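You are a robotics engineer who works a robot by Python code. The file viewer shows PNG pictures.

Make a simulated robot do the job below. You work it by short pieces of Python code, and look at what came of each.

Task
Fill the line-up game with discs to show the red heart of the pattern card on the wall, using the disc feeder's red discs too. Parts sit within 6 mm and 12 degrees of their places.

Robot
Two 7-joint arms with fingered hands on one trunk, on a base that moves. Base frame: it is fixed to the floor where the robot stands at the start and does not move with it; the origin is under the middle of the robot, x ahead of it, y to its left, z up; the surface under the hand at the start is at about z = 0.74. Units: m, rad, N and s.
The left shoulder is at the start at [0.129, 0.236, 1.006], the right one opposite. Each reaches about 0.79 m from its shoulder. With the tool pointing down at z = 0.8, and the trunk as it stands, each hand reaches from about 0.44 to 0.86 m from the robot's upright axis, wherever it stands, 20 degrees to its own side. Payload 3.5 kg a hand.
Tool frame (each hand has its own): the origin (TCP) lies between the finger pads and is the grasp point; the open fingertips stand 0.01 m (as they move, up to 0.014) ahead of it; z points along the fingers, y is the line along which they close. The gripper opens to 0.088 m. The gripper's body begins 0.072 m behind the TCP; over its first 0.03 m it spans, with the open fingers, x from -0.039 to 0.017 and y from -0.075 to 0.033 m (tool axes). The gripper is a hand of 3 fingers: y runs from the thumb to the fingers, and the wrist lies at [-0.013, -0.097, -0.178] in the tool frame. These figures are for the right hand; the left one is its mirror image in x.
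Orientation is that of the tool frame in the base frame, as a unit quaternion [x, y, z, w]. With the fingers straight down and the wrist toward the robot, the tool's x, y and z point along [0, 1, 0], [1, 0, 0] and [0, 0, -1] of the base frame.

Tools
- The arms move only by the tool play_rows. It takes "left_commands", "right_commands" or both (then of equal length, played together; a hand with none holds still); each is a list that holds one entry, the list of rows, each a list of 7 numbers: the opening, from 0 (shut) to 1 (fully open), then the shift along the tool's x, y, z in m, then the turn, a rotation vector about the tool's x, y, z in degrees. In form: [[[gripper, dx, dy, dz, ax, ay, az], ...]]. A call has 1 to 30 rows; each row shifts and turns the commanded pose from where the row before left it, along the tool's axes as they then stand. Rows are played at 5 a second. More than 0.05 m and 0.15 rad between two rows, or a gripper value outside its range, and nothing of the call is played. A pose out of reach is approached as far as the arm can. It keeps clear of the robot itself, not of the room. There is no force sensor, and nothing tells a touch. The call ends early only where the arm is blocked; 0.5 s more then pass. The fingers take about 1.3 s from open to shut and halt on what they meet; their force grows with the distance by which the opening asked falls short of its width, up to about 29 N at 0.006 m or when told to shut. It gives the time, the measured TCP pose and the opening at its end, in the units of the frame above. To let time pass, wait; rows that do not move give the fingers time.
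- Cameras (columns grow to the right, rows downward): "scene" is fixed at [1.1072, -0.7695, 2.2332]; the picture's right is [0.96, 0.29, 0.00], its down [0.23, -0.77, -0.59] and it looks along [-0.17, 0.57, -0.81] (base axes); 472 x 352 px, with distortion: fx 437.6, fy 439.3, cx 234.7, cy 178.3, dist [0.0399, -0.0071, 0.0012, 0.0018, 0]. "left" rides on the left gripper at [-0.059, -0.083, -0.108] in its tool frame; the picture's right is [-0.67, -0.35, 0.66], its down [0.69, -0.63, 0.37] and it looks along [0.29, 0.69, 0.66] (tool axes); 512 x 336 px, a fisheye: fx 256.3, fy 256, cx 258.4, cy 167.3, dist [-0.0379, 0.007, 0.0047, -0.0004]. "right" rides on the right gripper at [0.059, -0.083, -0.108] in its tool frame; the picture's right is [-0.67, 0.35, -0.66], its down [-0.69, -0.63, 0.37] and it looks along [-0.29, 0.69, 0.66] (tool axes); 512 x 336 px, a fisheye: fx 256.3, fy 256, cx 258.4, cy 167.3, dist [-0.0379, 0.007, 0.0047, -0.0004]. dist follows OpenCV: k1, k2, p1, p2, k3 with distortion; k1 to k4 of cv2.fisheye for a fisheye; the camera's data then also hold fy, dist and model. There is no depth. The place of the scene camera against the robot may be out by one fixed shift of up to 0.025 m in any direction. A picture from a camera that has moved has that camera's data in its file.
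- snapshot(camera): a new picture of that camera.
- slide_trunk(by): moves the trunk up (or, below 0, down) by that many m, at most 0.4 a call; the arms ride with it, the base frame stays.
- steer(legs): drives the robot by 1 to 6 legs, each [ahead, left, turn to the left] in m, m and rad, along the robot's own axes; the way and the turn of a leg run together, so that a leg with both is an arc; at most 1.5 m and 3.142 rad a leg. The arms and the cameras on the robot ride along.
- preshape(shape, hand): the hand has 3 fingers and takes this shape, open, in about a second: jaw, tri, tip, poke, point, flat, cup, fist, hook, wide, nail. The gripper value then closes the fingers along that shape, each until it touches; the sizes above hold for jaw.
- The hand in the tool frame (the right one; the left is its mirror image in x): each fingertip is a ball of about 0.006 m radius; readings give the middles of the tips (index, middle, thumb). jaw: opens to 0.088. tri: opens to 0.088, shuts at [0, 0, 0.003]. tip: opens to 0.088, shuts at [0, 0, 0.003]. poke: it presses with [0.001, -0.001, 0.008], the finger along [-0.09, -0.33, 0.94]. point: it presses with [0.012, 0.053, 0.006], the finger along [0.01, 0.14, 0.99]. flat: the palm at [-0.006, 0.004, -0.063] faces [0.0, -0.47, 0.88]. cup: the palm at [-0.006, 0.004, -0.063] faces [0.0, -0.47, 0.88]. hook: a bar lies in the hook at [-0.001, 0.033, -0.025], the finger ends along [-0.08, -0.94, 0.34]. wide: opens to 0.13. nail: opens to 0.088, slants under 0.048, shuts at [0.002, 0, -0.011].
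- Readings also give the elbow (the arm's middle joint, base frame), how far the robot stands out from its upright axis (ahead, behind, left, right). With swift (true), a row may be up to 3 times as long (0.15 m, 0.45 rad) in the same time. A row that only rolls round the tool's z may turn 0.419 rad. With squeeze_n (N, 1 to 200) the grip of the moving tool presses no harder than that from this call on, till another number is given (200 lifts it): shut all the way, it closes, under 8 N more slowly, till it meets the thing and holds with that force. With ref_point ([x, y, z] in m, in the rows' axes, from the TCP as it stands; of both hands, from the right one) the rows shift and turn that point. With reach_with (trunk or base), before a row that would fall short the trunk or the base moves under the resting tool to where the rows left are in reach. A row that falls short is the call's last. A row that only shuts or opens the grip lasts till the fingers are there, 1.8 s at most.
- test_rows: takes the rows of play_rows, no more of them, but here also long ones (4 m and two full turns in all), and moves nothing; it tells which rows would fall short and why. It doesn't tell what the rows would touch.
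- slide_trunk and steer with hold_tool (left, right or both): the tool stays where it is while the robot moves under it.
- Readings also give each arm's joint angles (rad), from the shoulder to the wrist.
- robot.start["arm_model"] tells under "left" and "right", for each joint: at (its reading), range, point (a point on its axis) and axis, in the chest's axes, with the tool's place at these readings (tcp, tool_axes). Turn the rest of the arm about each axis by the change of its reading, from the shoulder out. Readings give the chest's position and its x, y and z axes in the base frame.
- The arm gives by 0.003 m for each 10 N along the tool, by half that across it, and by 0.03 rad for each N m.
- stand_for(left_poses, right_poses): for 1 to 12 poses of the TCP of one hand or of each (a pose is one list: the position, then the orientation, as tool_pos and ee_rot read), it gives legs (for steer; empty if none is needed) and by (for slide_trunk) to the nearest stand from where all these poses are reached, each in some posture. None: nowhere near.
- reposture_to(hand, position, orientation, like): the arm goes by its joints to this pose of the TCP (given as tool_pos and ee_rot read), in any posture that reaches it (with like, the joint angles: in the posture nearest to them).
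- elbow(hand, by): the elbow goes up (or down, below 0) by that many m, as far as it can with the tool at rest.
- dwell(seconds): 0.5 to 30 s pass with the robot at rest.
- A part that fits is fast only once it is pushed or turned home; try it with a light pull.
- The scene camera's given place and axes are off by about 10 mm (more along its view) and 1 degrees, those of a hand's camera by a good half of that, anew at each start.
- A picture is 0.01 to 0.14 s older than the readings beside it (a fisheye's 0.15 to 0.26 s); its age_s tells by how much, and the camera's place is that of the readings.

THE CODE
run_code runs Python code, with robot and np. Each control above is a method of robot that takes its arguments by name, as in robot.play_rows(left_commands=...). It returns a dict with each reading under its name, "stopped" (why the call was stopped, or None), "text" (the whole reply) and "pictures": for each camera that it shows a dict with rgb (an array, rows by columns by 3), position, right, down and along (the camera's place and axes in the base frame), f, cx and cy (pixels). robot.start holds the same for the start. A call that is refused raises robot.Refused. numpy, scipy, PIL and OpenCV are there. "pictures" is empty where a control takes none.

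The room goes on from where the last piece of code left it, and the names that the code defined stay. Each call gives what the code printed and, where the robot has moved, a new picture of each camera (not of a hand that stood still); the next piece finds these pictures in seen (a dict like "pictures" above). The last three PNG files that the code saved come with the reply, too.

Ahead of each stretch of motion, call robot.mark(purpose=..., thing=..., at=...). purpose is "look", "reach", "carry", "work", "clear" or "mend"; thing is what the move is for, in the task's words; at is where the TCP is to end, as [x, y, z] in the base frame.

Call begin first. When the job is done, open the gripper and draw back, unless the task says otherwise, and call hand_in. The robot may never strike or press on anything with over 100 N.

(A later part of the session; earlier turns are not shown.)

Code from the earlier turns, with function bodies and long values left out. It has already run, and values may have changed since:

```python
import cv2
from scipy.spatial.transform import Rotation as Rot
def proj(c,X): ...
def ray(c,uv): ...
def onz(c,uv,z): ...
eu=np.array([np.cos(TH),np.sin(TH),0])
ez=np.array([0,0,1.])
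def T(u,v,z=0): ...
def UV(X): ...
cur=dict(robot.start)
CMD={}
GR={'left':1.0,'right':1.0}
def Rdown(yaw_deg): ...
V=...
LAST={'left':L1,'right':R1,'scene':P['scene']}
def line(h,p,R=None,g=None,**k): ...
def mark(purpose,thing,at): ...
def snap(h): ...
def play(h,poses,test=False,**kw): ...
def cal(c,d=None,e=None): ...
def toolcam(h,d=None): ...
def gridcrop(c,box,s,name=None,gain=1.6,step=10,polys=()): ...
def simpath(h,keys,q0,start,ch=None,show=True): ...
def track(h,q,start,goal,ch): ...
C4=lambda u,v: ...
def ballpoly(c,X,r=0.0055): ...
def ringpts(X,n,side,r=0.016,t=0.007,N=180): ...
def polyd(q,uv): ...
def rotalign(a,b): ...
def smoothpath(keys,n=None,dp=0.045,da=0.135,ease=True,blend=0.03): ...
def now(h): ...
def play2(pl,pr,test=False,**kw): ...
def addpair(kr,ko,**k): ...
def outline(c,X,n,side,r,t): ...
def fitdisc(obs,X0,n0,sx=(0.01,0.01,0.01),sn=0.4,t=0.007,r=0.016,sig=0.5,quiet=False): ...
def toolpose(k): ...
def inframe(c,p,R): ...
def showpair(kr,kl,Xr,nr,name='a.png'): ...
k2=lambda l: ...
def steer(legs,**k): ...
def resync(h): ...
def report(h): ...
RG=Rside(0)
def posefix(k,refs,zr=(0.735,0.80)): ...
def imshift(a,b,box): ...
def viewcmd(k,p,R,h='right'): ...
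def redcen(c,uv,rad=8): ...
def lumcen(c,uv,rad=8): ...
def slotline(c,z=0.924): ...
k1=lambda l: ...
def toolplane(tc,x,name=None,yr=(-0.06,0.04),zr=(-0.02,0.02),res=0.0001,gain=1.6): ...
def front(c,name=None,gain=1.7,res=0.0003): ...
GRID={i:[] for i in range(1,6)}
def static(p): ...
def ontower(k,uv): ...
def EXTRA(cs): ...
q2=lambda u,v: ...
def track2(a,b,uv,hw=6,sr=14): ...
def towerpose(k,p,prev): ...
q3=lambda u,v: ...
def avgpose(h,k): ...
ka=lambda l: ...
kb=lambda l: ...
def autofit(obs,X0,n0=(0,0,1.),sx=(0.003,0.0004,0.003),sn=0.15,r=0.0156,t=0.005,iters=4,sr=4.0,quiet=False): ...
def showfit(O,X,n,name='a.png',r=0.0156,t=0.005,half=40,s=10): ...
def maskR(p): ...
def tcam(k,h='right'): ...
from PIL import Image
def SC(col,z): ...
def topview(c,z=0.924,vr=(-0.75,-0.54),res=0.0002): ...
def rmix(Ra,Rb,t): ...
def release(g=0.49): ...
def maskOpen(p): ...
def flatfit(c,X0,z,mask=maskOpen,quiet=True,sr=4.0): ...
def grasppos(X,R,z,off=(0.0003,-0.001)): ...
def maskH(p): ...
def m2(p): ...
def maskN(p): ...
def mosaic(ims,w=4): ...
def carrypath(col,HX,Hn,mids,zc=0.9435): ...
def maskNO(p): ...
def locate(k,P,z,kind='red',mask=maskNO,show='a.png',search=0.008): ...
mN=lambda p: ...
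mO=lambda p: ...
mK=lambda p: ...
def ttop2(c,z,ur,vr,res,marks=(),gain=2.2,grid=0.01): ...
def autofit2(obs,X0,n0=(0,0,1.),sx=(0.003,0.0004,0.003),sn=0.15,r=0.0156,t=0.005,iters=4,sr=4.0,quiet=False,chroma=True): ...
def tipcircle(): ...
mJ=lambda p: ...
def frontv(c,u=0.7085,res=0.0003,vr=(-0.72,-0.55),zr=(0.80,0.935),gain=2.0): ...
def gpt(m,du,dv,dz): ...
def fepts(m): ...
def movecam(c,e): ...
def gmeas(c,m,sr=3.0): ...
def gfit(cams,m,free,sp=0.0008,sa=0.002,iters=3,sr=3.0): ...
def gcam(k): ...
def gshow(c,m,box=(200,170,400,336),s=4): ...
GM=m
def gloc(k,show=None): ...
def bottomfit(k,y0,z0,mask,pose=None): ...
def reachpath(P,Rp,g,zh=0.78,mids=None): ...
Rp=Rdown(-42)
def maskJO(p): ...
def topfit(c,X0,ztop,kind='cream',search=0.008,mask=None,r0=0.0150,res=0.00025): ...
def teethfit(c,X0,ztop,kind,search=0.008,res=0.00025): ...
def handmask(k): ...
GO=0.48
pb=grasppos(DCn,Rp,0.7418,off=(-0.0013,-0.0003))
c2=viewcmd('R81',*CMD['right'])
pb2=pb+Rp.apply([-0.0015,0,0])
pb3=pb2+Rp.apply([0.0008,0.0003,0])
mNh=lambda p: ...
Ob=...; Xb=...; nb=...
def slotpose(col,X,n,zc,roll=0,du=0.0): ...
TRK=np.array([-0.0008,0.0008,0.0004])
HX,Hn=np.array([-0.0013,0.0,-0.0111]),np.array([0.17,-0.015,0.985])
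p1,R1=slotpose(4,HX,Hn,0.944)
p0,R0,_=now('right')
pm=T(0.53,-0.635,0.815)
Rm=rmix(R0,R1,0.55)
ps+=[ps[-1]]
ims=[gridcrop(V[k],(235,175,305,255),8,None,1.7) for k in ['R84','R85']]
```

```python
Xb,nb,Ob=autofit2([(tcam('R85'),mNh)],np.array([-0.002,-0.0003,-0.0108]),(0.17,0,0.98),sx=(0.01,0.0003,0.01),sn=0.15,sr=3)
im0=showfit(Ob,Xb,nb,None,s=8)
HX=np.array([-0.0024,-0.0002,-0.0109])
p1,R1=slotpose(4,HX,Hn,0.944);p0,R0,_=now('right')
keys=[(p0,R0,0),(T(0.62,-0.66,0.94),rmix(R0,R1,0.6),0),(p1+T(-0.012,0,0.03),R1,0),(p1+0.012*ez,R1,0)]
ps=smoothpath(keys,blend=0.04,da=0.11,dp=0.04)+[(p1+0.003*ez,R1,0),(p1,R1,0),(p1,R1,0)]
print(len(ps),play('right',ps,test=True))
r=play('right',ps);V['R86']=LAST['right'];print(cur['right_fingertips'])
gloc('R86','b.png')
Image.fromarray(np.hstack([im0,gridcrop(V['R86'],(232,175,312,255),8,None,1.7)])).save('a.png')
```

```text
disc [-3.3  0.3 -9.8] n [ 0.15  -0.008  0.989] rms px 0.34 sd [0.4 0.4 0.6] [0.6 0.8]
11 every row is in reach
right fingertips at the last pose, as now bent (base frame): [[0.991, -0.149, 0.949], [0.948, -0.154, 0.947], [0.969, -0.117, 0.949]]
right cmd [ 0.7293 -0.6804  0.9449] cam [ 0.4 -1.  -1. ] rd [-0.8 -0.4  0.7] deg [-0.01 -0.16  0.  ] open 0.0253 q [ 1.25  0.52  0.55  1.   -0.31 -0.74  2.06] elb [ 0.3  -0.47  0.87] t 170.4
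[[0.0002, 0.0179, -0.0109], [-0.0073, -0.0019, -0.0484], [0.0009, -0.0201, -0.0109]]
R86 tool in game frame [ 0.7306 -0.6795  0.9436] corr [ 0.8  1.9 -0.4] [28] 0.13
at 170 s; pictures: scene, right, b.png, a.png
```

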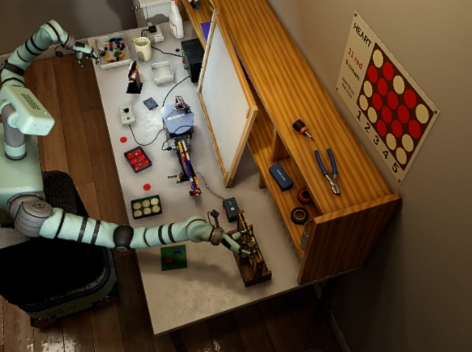

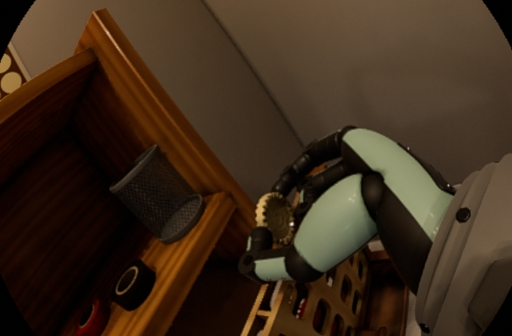

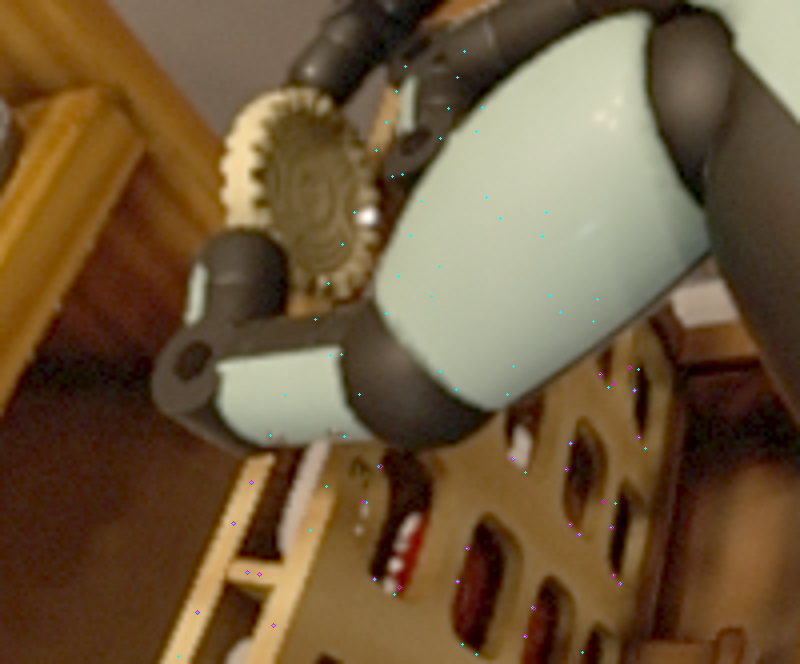

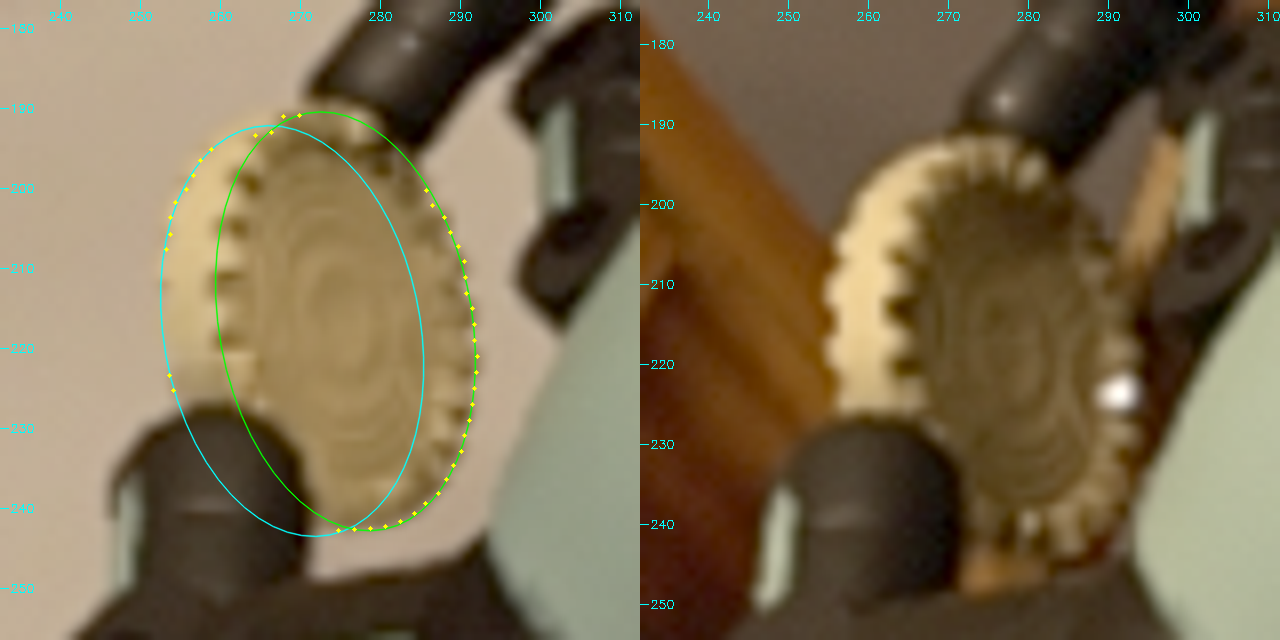

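```python
p2=p1+T(0.0002,0,-0.006)
r=play('right',line('right',p2,R1,n=2)+[(p2,R1,0)]*2);V['R87']=LAST['right'];print(cur['right_fingertips'])
gloc('R87')
Image.fromarray(np.hstack([gridcrop(V[k],(232,175,312,255),8,None,1.7) for k in ['R86','R87']])).save('a.png')
```

```text
right cmd [ 0.7295 -0.6804  0.9389] cam [-0.8 -0.4  1.4] rd [-0.1 -0.1  3.4] deg [-0.   -0.19 -0.01] open 0.0253 q [ 1.24  0.52  0.55  1.   -0.32 -0.73  2.07] elb [ 0.3  -0.48  0.86] t 171.3
[[0.0002, 0.0179, -0.0109], [-0.0073, -0.0019, -0.0484], [0.0009, -0.0201, -0.0109]]
R87 tool in game frame [ 0.7291 -0.6805  0.9392] corr [ 0.3  0.3 -1.1] [29] 0.2
at 171 s; pictures: scene, right, a.png
```

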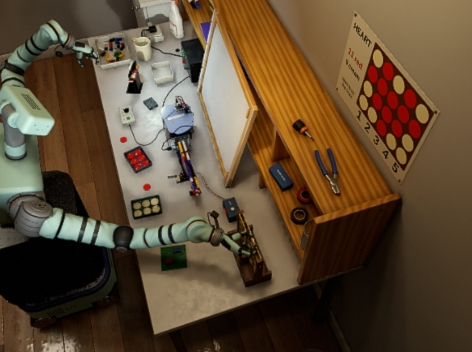

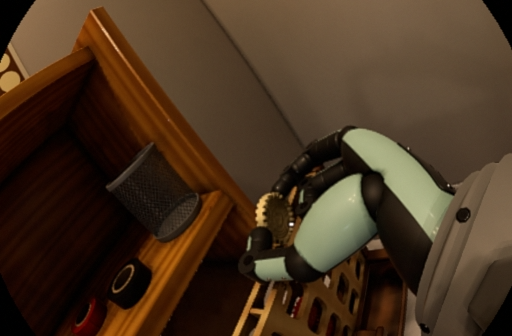

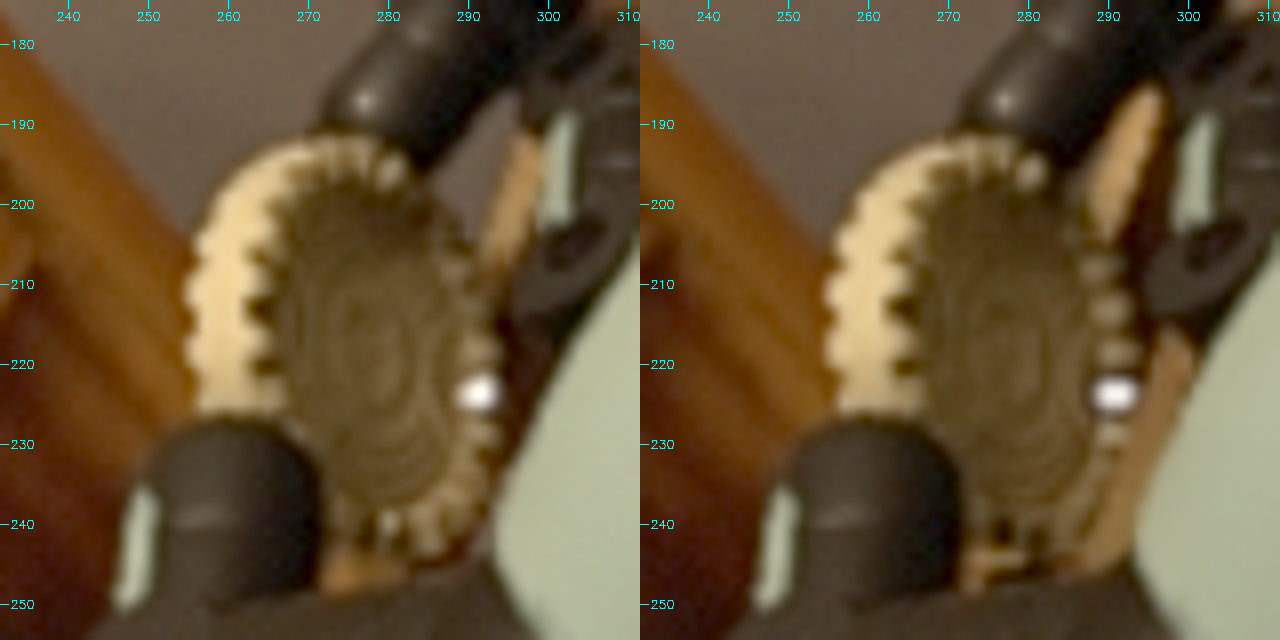

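```python
def discshift(k0,k1,box=(250,186,284,226)):
    a,b=[V[k]['rgb'][box[1]:box[3],box[0]:box[2]].astype(np.float32)@np.float32([.5,.4,.1]) for k in (k0,k1)]
    a=(a-a.mean())/a.std();b=(b-b.mean())/b.std();W=np.eye(2,3,dtype=np.float32)
    cc,W=cv2.findTransformECC(a,b,W,cv2.MOTION_TRANSLATION,(3,50,1e-4),None,3);return np.round(W[:,2],2),round(cc,3)
p3=p2+T(0.0002,0,-0.005)
r=play('right',[(p3,R1,0)]*3);V['R88']=LAST['right'];print(cur['right_fingertips'],discshift('R86','R87'),discshift('R87','R88'))
gloc('R88')
Image.fromarray(np.hstack([gridcrop(V[k],(232,175,312,255),8,None,1.7) for k in ['R87','R88']])).save('a.png')
PC=T(0.406,-0.299,0);Rp=Rdown(-3);GR['right']=0.48
pr=reachpath(PC,Rp,0.48,zh=0.795,mids=[(T(0.50,-0.47,0.90),0.6)]);GR['right']=0.0
print(len(pr),play('right',pr,test=True))
simpath('right',[('k',p,R) for p,R,g in pr[2::3]]+[('dn',PC+0.74*ez,Rp)],cur['right_joint angles'],CMD['right'])
```

```text
right cmd [ 0.7297 -0.6804  0.9339] cam [ 1.4 -0.5  0. ] rd [1.  0.4 2. ] deg [-0.01 -0.19  0.03] open 0.0253 q [ 1.24  0.51  0.55  0.99 -0.33 -0.71  2.08] elb [ 0.3  -0.47  0.86] t 175.0
[[0.0002, 0.0179, -0.0109], [-0.0073, -0.0019, -0.0484], [0.0009, -0.0201, -0.0109]] (array([ 0.12, -0.06], dtype=float32), 0.997) (array([-0.12,  0.1 ], dtype=float32), 0.997)
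R88 tool in game frame [ 0.7305 -0.6799  0.9342] corr [-0.7  1.   0.3] [30] 0.14
18 every row is in reach
right fingertips at the last pose, as now bent (base frame): [[0.519, 0.005, 0.806], [0.507, -0.013, 0.843], [0.487, -0.015, 0.806]]
k        [ 1.03  0.58  0.53  1.37  0.24 -1.01  1.65] worst 0.0000 elbow [ 0.26 -0.51  0.83] reach 0.491
k        [ 0.83  0.54  0.48  1.83  0.59 -1.45  1.49] worst 0.0000 elbow [ 0.21 -0.51  0.78] reach 0.405
k        [ 0.75  0.51  0.39  2.17  0.89 -1.93  1.5 ] worst 0.0000 elbow [ 0.19 -0.51  0.77] reach 0.326
k        [ 0.76  0.49  0.19  2.34  1.19 -2.39  1.66] worst 0.0000 elbow [ 0.2  -0.5   0.76] reach 0.283
k        [ 0.89  0.69 -0.24  2.38  1.66 -2.73  2.15] worst 0.0000 elbow [ 0.23 -0.53  0.81] reach 0.272
k        [ 0.9   0.69 -0.43  2.36  1.56 -2.63  2.11] worst 0.0000 elbow [ 0.23 -0.53  0.81] reach 0.278
dn       [ 0.72  0.6  -0.44  2.31  1.16 -2.36  1.78] worst 0.0000 elbow [ 0.19 -0.52  0.77] reach 0.290
at 175 s; pictures: scene, right, a.png
```

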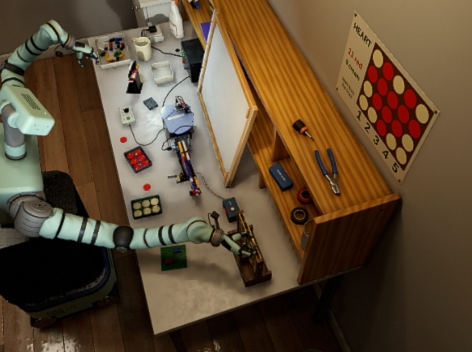

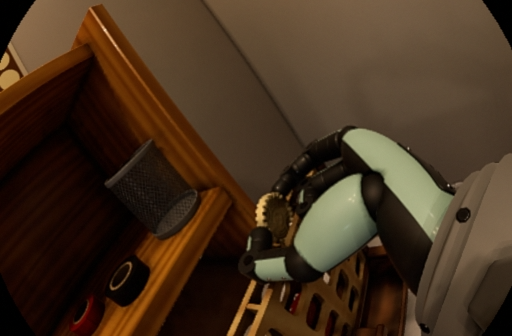

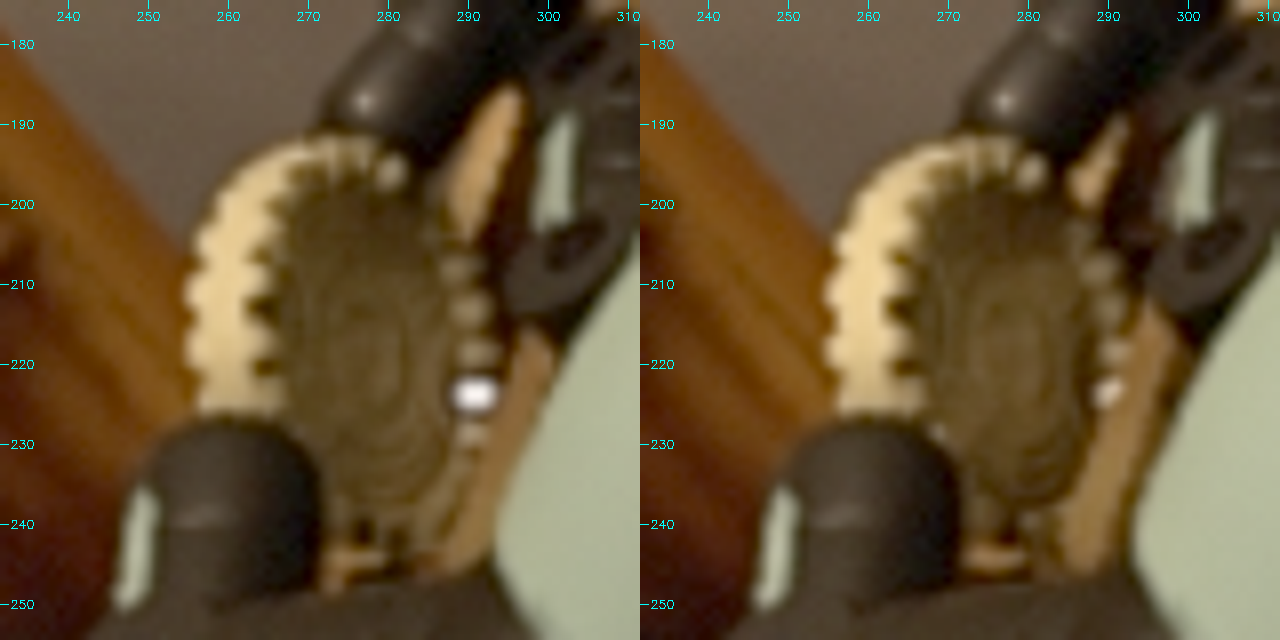

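```python
release(0.48);GRID[4].append('c')
mark('reach','cream discs in the green tray',PC+0.795*ez)
r=play('right',pr);V['R89']=LAST['right'];print(cur['right_fingertips'])
c2=viewcmd('R89',*CMD['right'])
ims=[ttop2(c2,z,(0.33,0.48),(-0.36,-0.24),0.0002,gain=1.5) for z in (0.750,0.762)]
Image.fromarray(np.hstack(ims)).save('a.png')
gridcrop(V['R89'],(130,130,330,336),4,'b.png',1.7)
```

```text
right cmd [ 0.406 -0.299  0.795] cam [ 1.2 -1.1 -1.8] rd [1.7 0.1 0.8] deg [-0.03 -0.45 -0.21] open 0.0413 q [ 0.98  0.84 -0.55  2.37  1.52 -2.45  2.13] elb [ 0.24 -0.55  0.85] t 180.8
[[-0.0004, 0.0271, -0.0098], [-0.0064, -0.0026, -0.0397], [-0.0006, -0.0279, -0.0109]]
at 181 s; pictures: scene, right, a.png, b.png
```

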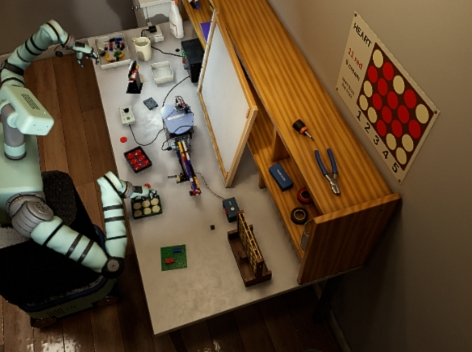

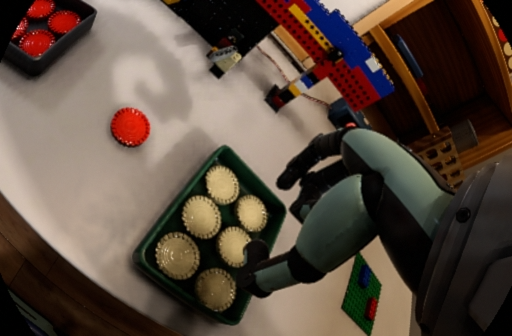

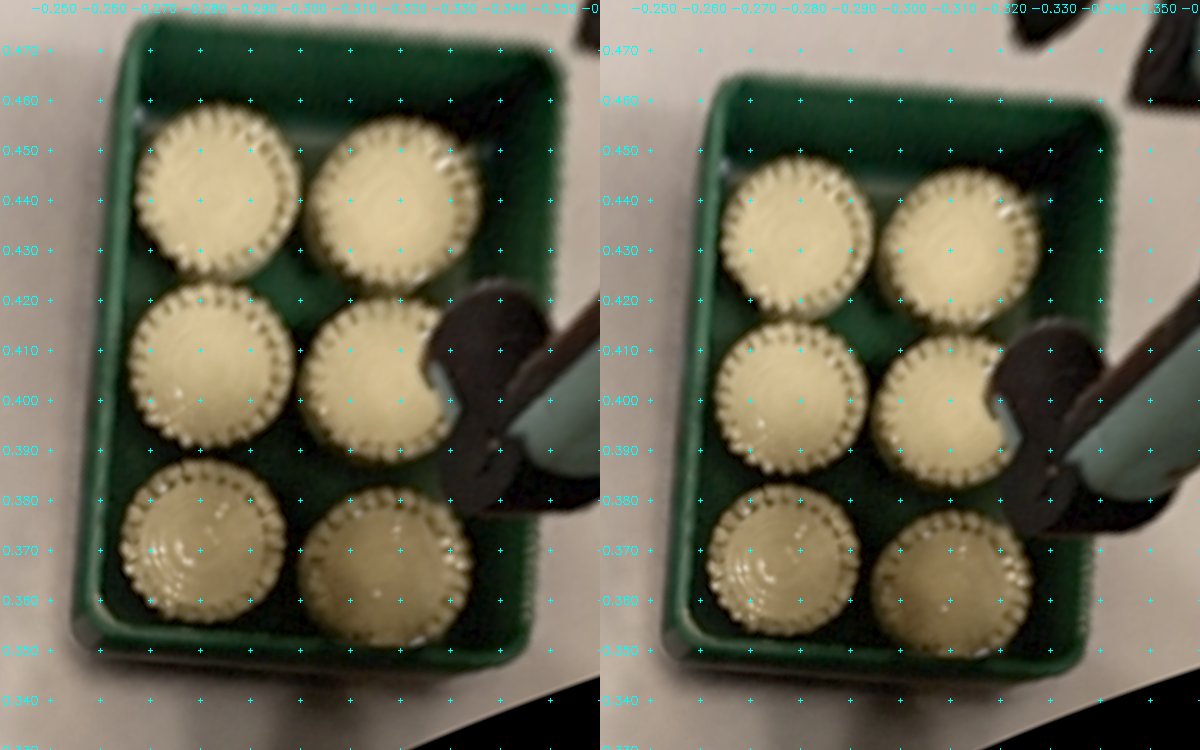

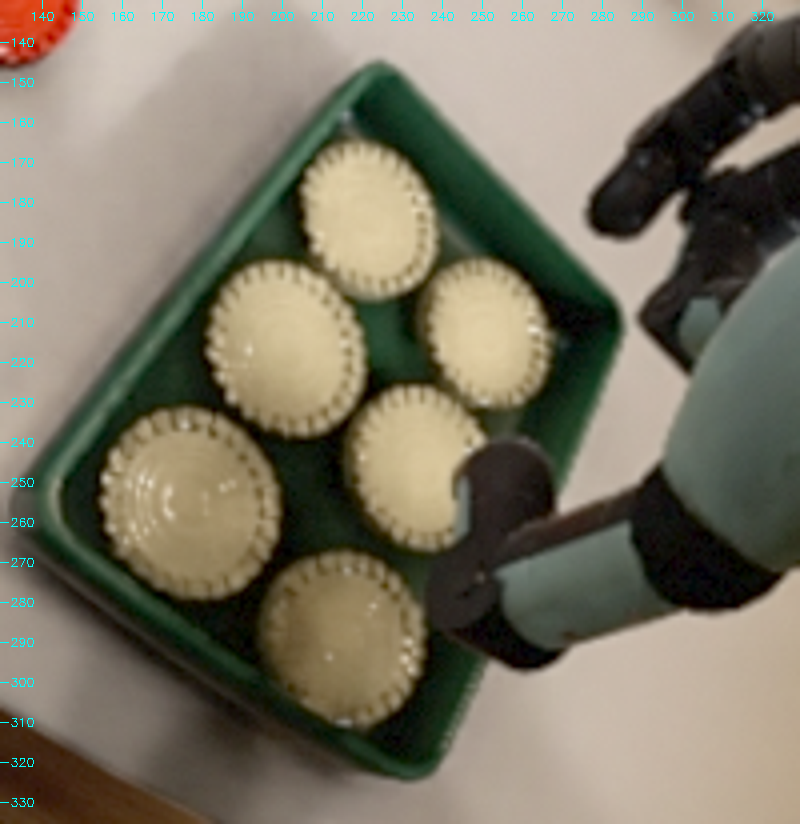

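```python
tc=toolcam('right')
def rayd(c,uv):
    d=ray(c,uv);return d[0] if np.ndim(d)>1 else d
for nm,uv,tip in (('nail hold',(248.5,260),(0.0006,-0.0205,-0.0109)),('nail .48',(246.5,275),(0,-0.028,-0.011)),('open',(241,269),(0.0006,-0.049,0.0014)),('tip hold',(249.5,243),(0.0005,-0.0208,0.0028))):
    for az in (0,-15,-25,-35):
        a=np.array([np.cos(np.radians(az)),np.sin(np.radians(az)),0]);d=rayd(tc,uv);t=((np.array(tip)-tc['position'])@a+0.0075)/(d@a)
        J=tc['position']+t*d-0.0075*a-np.array(tip);print(nm,az,np.round(J*1000,1),'L %.1f slant %.0f'%(np.linalg.norm(J)*1000,np.degrees(np.arctan2(np.hypot(J[0],J[1]),-J[2]))))
V['L89']=snap('left');cl=cal(V['L89']);uv=proj(cl,CMD['right'][0])[0];print(uv)
s=dict(seen['scene']);s['hand']='scene';V['S89']=s
ims=[gridcrop(V['R89'],(265,125,345,205),8,None,2.6),gridcrop(V['R86'],(255,130,335,210),8,None,2.2)]
Image.fromarray(np.hstack(ims)).save('a.png')
gridcrop(V['S53'],(195,205,265,260),12,'b.png',1.5)
```

```text
nail hold 0 [  0.  -18.6 -11. ] L 21.6 slant 59
nail hold -15 [ -3.6 -13.4  -4.9] L 14.7 slant 70
nail hold -25 [ -5.  -10.6  -2.1] L 11.9 slant 80
nail hold -35 [-5.8 -8.2  0.3] L 10.1 slant 92
nail .48 0 [  0.  -19.1 -13.6] L 23.4 slant 55
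nail .48 -15 [ -3.8 -14.3  -7.4] L 16.5 slant 64
nail .48 -25 [ -5.4 -11.6  -4.3] L 13.5 slant 72
nail .48 -35 [-6.5 -9.3 -1.6] L 11.5 slant 82
open 0 [  0.    5.1 -20.7] L 21.4 slant 14
open -15 [  1.6   6.  -23. ] L 23.8 slant 15
open -25 [  3.    6.5 -24.6] L 25.6 slant 16
open -35 [  4.8   6.8 -26.3] L 27.6 slant 18
tip hold 0 [  0.   -7.3 -18.9] L 20.3 slant 21
tip hold -15 [ -1.1  -4.  -16.7] L 17.2 slant 14
tip hold -25 [ -1.1  -2.3 -15.9] L 16.1 slant 9
tip hold -35 [ -0.6  -0.9 -15.6] L 15.6 slant 4
[537.21120382 -27.47610678]
at 181 s; pictures: a.png, b.png
```

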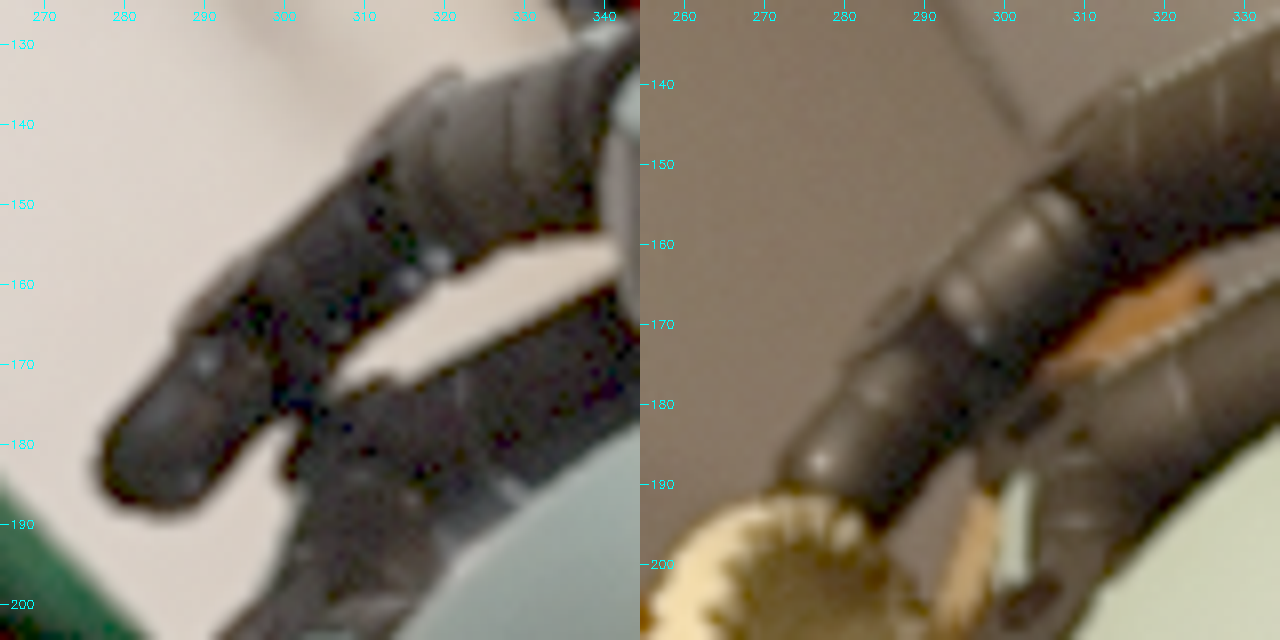

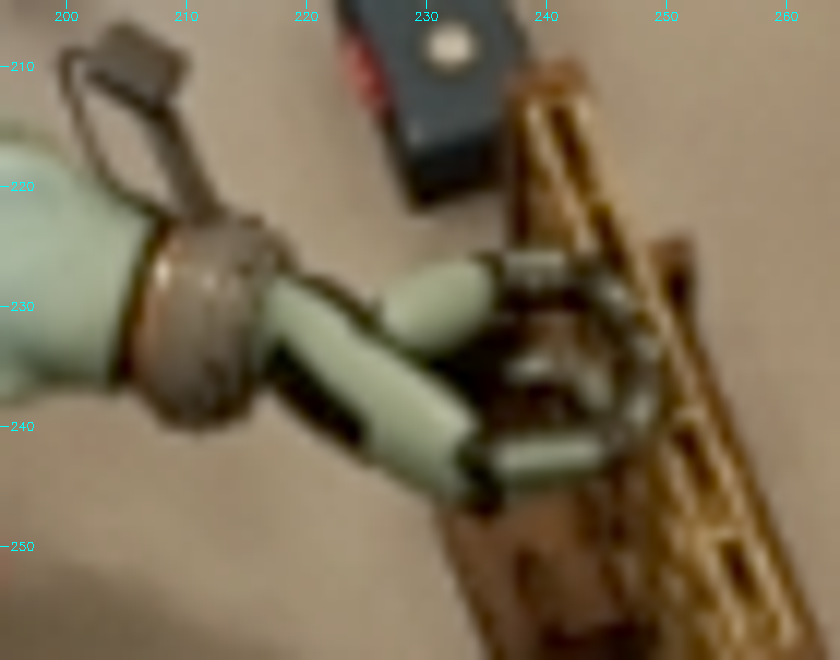

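```python
for nm,uv,tip in (('idx .48',(290.5,163.5),(0,0.0271,-0.0102)),('idx hold',(286,169),(0.0005,0.018,-0.0105))):
    a=np.array([1.,0,0]);d=rayd(tc,uv)
    for w in (0.0055,0.0065):
        t=((np.array(tip)-tc['position'])@a+w)/(d@a);J=tc['position']+t*d-w*a-np.array(tip);print(nm,np.round(J*1000,1),'L %.1f slant %.0f'%(np.linalg.norm(J)*1000,np.degrees(np.arctan2(np.hypot(J[0],J[1]),-J[2]))))
HN48=np.zeros((336,512),np.uint8)
cv2.fillPoly(HN48,[np.array([(241,247),(250,237),(263,238),(270,250),(288,245),(287,208),(300,188),(274,190),(274,175),(310,135),(350,120),(512,150),(512,336),(400,336),(380,245),(330,280),(262,300),(234,285),(236,265)],np.int32)],1)
HANDM=HN48>0;c2=viewcmd('R89',*CMD['right'])
CR={};ims=[]
for nm,(u,v) in dict(c1=(0.442,-0.283),c2=(0.440,-0.319),c3=(0.407,-0.282),c4=(0.404,-0.317),c5=(0.372,-0.280),c6=(0.367,-0.317)).items():
    X,im=teethfit(c2,T(u,v,0),0.7508,'cream',search=0.003);CR[nm]=X;ims.append(im);print(nm,np.round(UV(X),4))
Image.fromarray(mosaic(ims,6)).save('a.png')
Image.fromarray(ttop2(c2,0.762,(0.34,0.47),(-0.35,-0.25),0.00013,gain=2.2)).save('b.png')
```

```text
idx .48 [ 0.   9.8 -7.3] L 12.2 slant 53
idx .48 [-0.   7.7 -8.9] L 11.8 slant 41
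idx hold [-0.  13.6 -5.4] L 14.6 slant 68
idx hold [-0.  11.6 -7. ] L 13.5 slant 59
c1 [ 0.4414 -0.2836  0.7508]
c2 [ 0.4389 -0.3189  0.7508]
c3 [ 0.4066 -0.282   0.7508]
c4 [ 0.404  -0.3164  0.7508]
c5 [ 0.3718 -0.2802  0.7508]
c6 [ 0.3663 -0.3173  0.7508]
at 181 s; pictures: a.png, b.png
```

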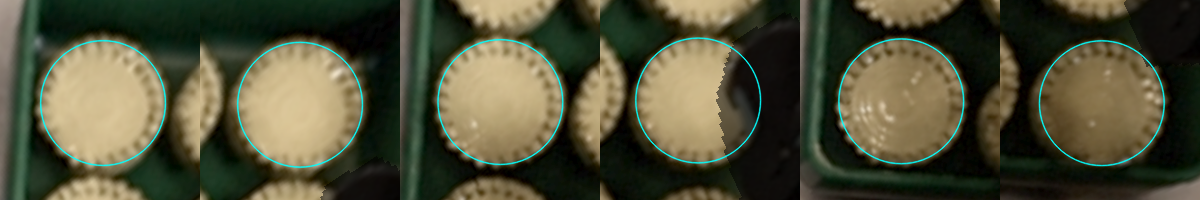

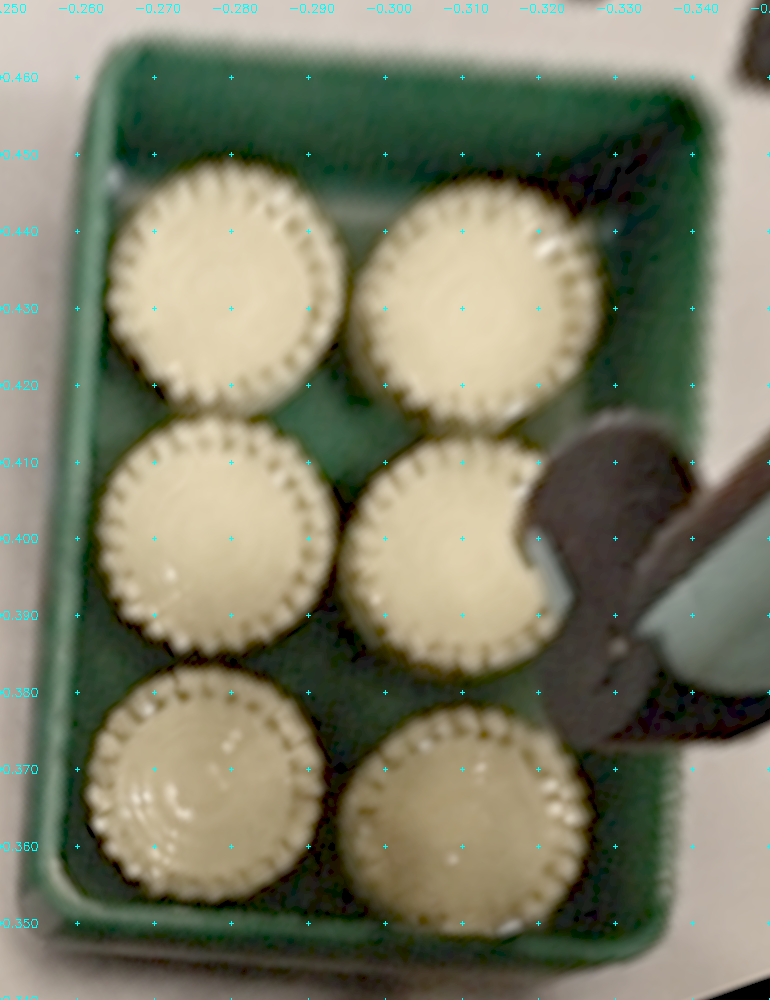

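```python
print(list(V.keys())[-12:]); print([k for k in cur.keys()])
Image.fromarray(np.clip(255*(V['R89']['rgb']/255.)**(1/1.5),0,255).astype(np.uint8)).resize((1536,1008),Image.BICUBIC).save('a.png')
c=robot.snapshot(camera='scene')['pictures']['scene'];Image.fromarray(c['rgb']).resize((1416,1056),Image.BICUBIC).save('b.png')
```

```text
['R80', 'R81', 'R82', 'R83', 'R84', 'R85', 'R86', 'R87', 'R88', 'R89', 'L89', 'S89']
['stopped', 'text', 'clock', 'left_tool_pos', 'left_ee_rot', 'left_opening', 'left_shape', 'left_fingertips', 'left_joint angles', 'left_elbow', 'right_tool_pos', 'right_ee_rot', 'right_opening', 'right_shape', 'right_fingertips', 'right_joint angles', 'right_elbow', 'trunk travel left (down, up)', 'robot x, y, heading', 'stands out', 'chest position', 'chest axes', 'pictures', 'arm_model', "left joints allow a turn about the tool's z of", "right joints allow a turn about the tool's z of"]
at 181 s; pictures: a.png, b.png
```

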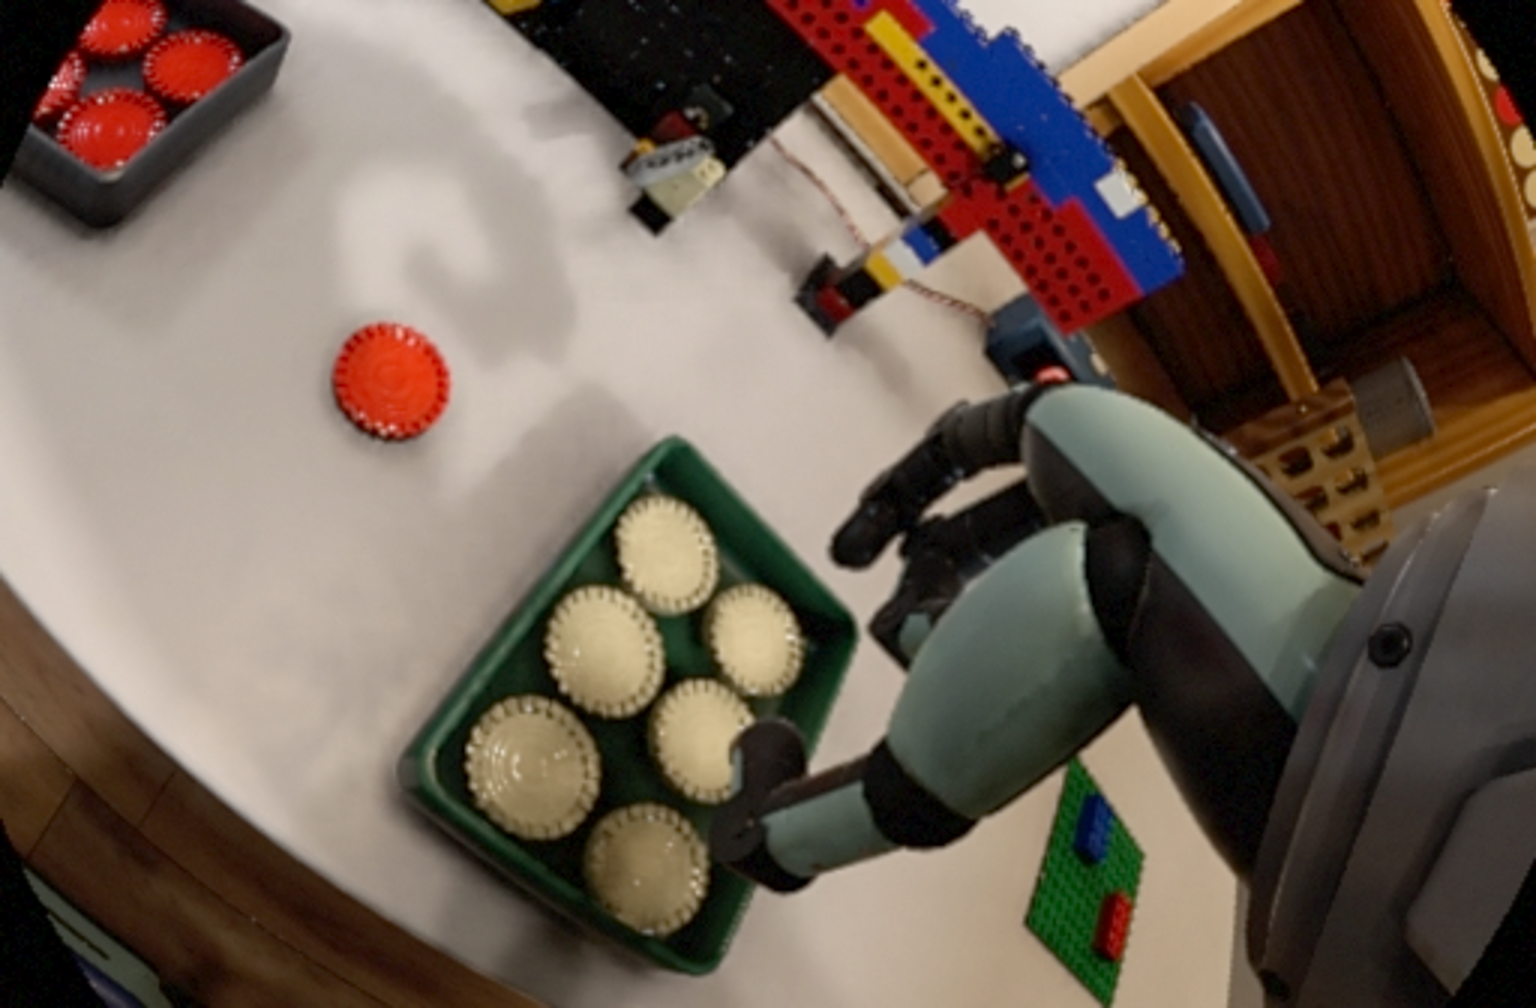

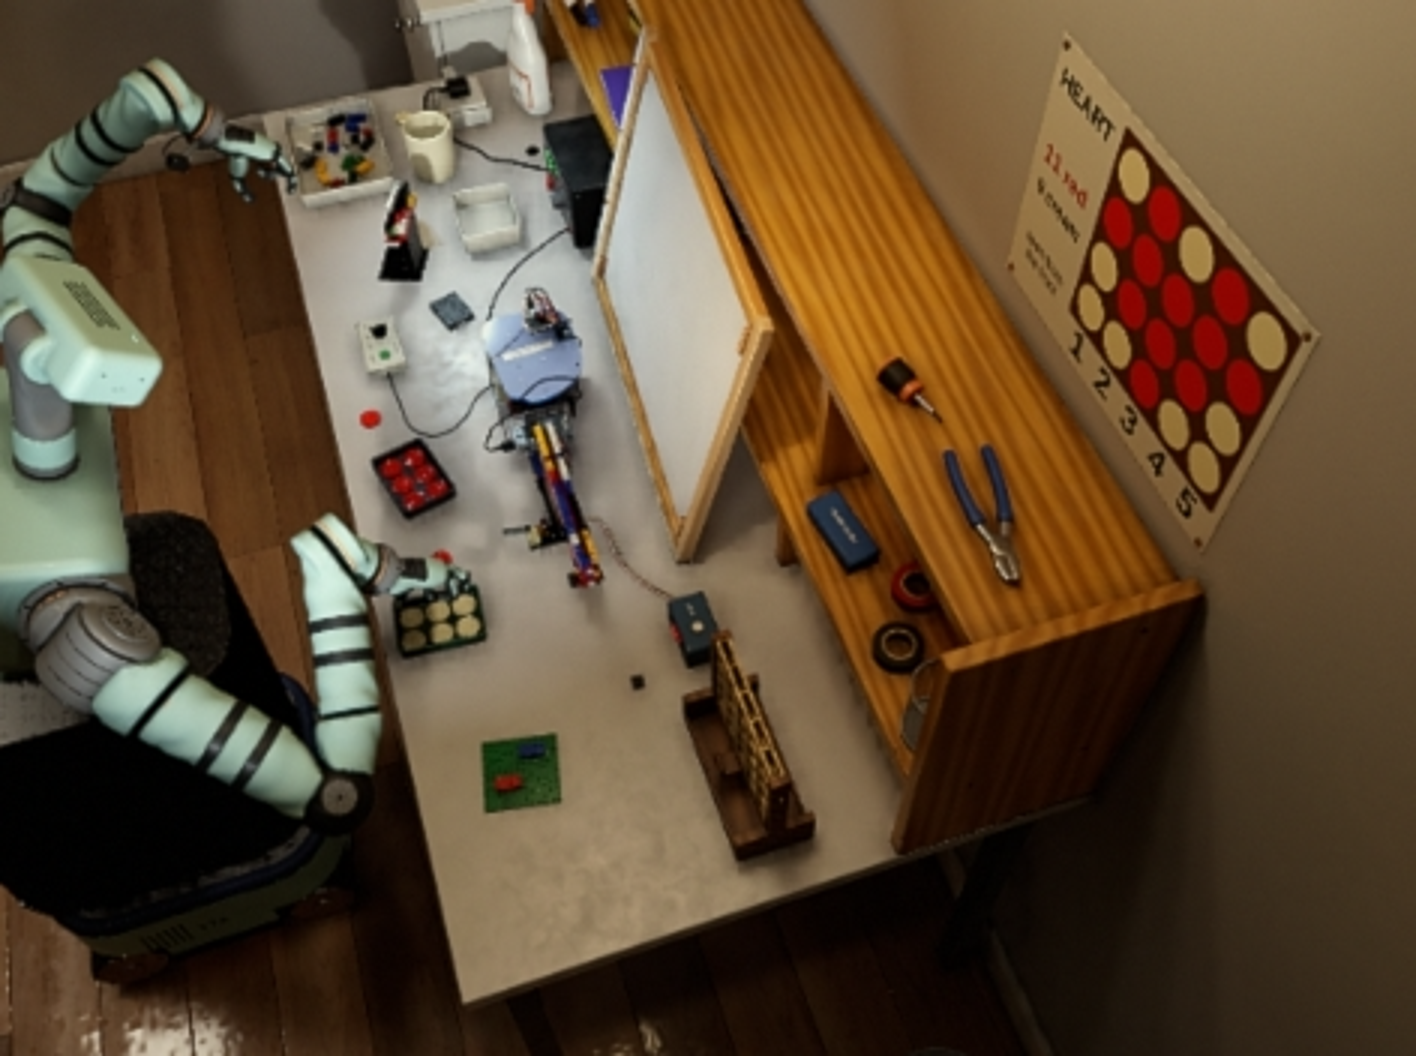

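```python
print(cur['right_fingertips'],cur['right_opening'])
print(robot.start['text'][:1500] if 'text' in robot.start else '')
print(list(V.keys()))
ks=[k for k in V if k.startswith('R')][-40:]
ims=[]
for k in ks:
    im=gridcrop(V[k],(225,145,305,275),2.2,None,1.9,step=0).copy();cv2.putText(im,k,(3,14),0,0.5,(0,255,255),1);ims.append(im)
Image.fromarray(mosaic(ims,10)).save('a.png')
```

```text
[[-0.0004, 0.0271, -0.0098], [-0.0064, -0.0026, -0.0397], [-0.0006, -0.0279, -0.0109]] 0.0413
clock: 0.0
left_tool_pos: [0.3975, 0.2615, 1.0298]
left_ee_rot: [0.707, 0.707, -0.001, -0.001]
left_opening: 0.088
left_shape: jaw
left_fingertips: [[-0.0045, 0.049, 0.0018], [0.0089, 0.05, 0.0031], [-0.0008, -0.0498, 0.001]]
left_joint angles: [1.375, 1.871, -0.197, 2.402, 2.428, -1.908, 1.71]
left_elbow: [0.177, 0.5129, 1.1114]
right_tool_pos: [0.4553, -0.1086, 1.1336]
right_ee_rot: [0.707, 0.707, -0.002, -0.001]
right_opening: 0.0876
right_shape: jaw
right_fingertips: [[0.0053, 0.0494, 0.0018], [-0.0091, 0.0502, 0.0035], [-0.0003, -0.0498, 0.001]]
right_joint angles: [2.641, 1.22, -1.354, 1.93, 2.485, -2.051, 1.986]
right_elbow: [0.2894, -0.3875, 1.225]
trunk travel left (down, up): [-0.1, 0.355]
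robot x, y, heading: [0.0012, 0.0023, 0.006]
stands out: [0.52, 0.255, 0.583, 0.447]
chest position: [0.0706, 0.0015, 1.008]
chest axes: [[0.945, -0.0002, -0.327], [0.0, 1.0, -0.0007], [0.327, 0.0006, 0.945]]
['L0', 'R0', 'L1', 'R1', 'S', 'L2', 'L3', 'L4', 'L5', 'L6', 'L7', 'R7', 'R8', 'L8', 'R9', 'L9', 'L10', 'R10', 'R11', 'L11', 'S11', 'R12', 'S12', 'R13', 'S13', 'R14', 'R15', 'R16', 'R17', 'L18', 'R18', 'L19', 'L20', 'L21', 'L22', 'L23', 'L24', 'R24', 'R25', 'L25', 'L26', 'R26', 'R27', 'S27', 'R28', 'L28', 'R29', 'R30', 'R31', 'R32', 'R31b', 'R33', 'R34', 'R35', 'R36', 'R37', 'R38', 'R39', 'R40', 'R41', 'R42', 'R43', 'R44', 'R45', 'R46', 'S46', 'R47', 'R48', 'R49', 'R50', 'R51', 'R52', 'R53', 'S53', 'R54', 'R55', 'R56', 'R57', 'R58', 'R59', 'R60', 'R61', 'R62', 'R63', 'R64', 'R65', 'R66', 'R67', 'R68', 'R69', 'R70', 'R71', 'R72', 'R73', 'R74', 'R75', 'R76', 'R77', 'R78', 'R79', 'R80', 'R81', 'R82', 'R83', 'R84', 'R85', 'R86', 'R87', 'R88', 'R89', 'L89', 'S89']
at 181 s; pictures: a.png
```

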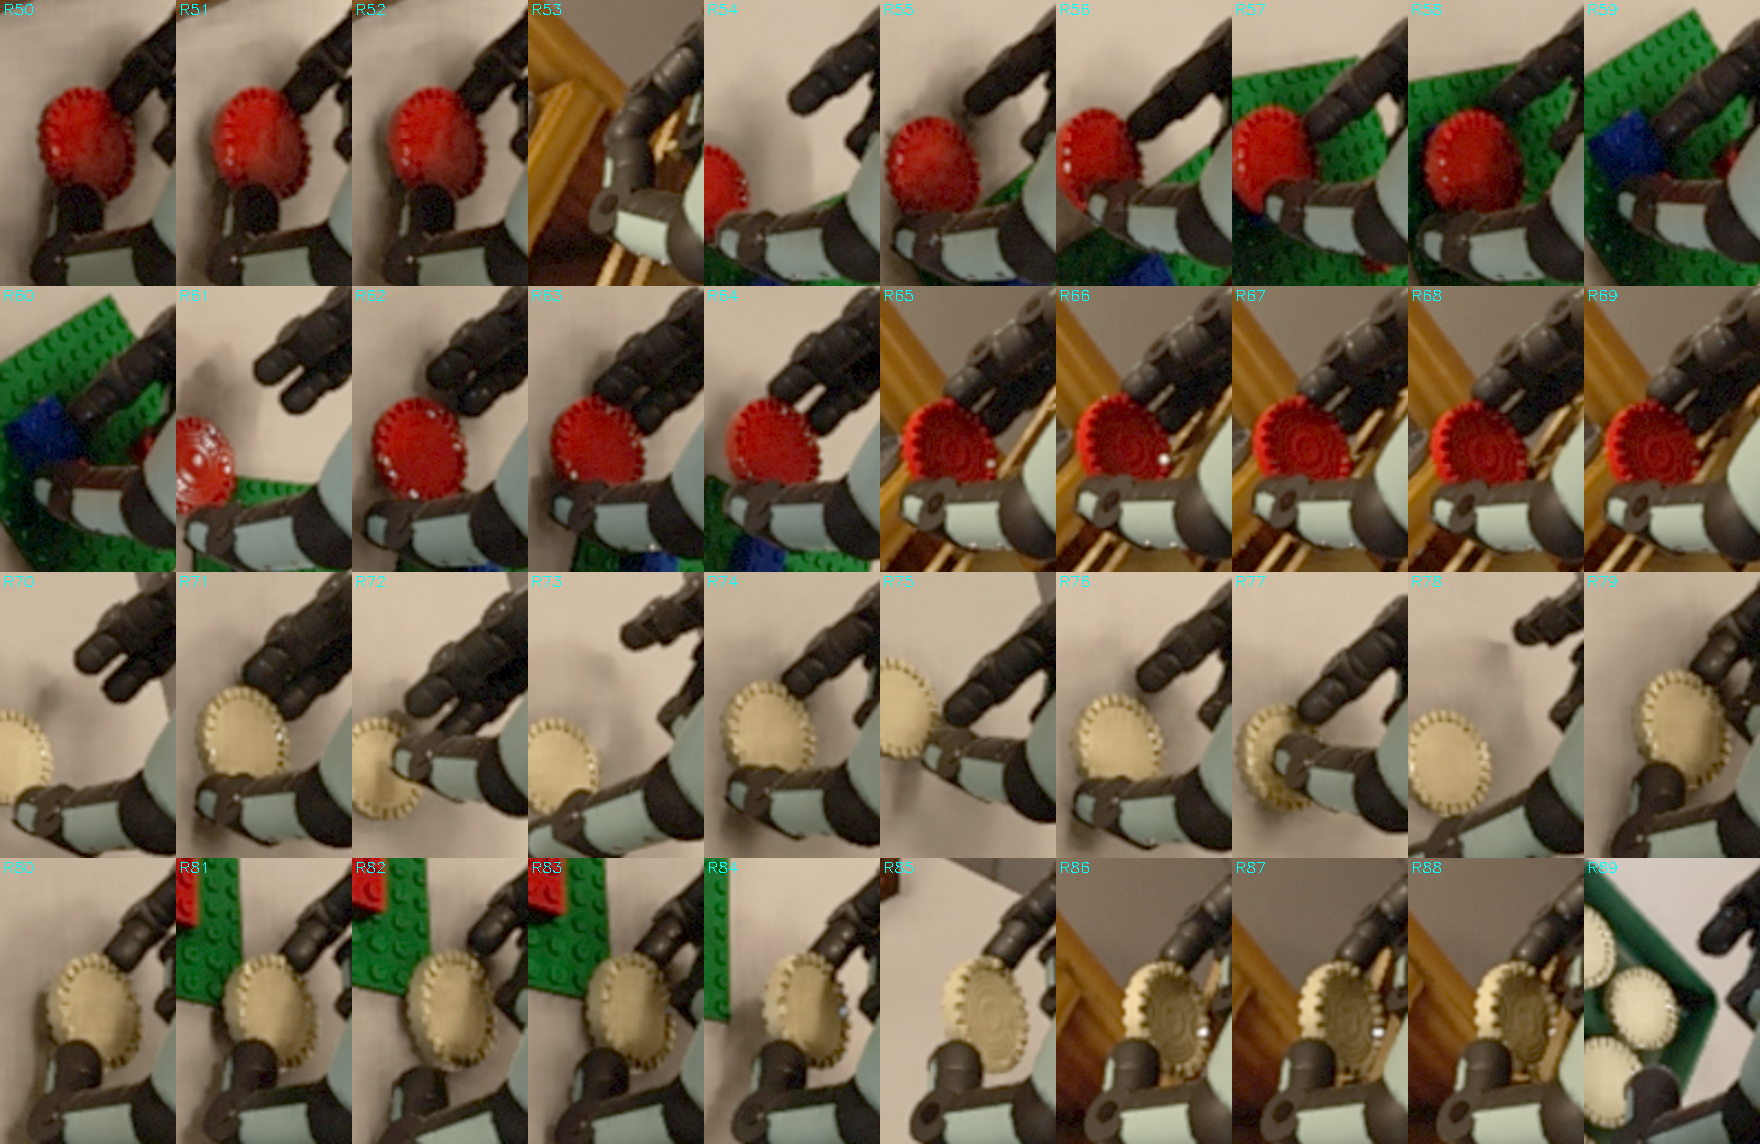

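```python
ims=[]
for k in ['R79','R80','R85','R89']:
    ims.append(toolplane(tcam(k),0.0,None,yr=(-0.055,0.05),zr=(-0.035,0.005),res=0.00012,gain=2.2))
Image.fromarray(mosaic(ims,2)).save('a.png')
import types
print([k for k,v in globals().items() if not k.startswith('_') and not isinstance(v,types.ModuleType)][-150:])
```

```text
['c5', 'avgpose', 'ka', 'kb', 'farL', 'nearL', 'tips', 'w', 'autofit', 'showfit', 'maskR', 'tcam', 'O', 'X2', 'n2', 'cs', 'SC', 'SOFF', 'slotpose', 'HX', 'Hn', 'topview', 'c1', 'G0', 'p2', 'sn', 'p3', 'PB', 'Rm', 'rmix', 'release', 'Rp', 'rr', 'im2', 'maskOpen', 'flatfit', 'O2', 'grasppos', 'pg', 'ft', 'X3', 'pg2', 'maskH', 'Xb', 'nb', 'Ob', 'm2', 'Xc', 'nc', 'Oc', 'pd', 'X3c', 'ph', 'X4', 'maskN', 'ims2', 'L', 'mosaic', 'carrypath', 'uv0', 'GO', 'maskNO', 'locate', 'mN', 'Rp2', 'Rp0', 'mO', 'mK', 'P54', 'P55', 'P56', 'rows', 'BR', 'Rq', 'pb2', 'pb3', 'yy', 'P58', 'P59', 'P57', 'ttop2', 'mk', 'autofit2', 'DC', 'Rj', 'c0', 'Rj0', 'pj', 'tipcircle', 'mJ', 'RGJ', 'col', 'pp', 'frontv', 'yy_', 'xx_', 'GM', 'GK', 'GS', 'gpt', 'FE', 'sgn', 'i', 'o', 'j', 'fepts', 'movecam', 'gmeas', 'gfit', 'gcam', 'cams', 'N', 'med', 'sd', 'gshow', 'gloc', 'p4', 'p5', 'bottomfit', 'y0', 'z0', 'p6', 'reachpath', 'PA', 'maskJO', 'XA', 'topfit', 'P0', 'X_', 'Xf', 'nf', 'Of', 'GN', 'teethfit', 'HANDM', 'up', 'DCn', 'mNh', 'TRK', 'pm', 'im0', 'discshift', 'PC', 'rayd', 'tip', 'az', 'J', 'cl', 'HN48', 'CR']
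at 181 s; pictures: a.png
```

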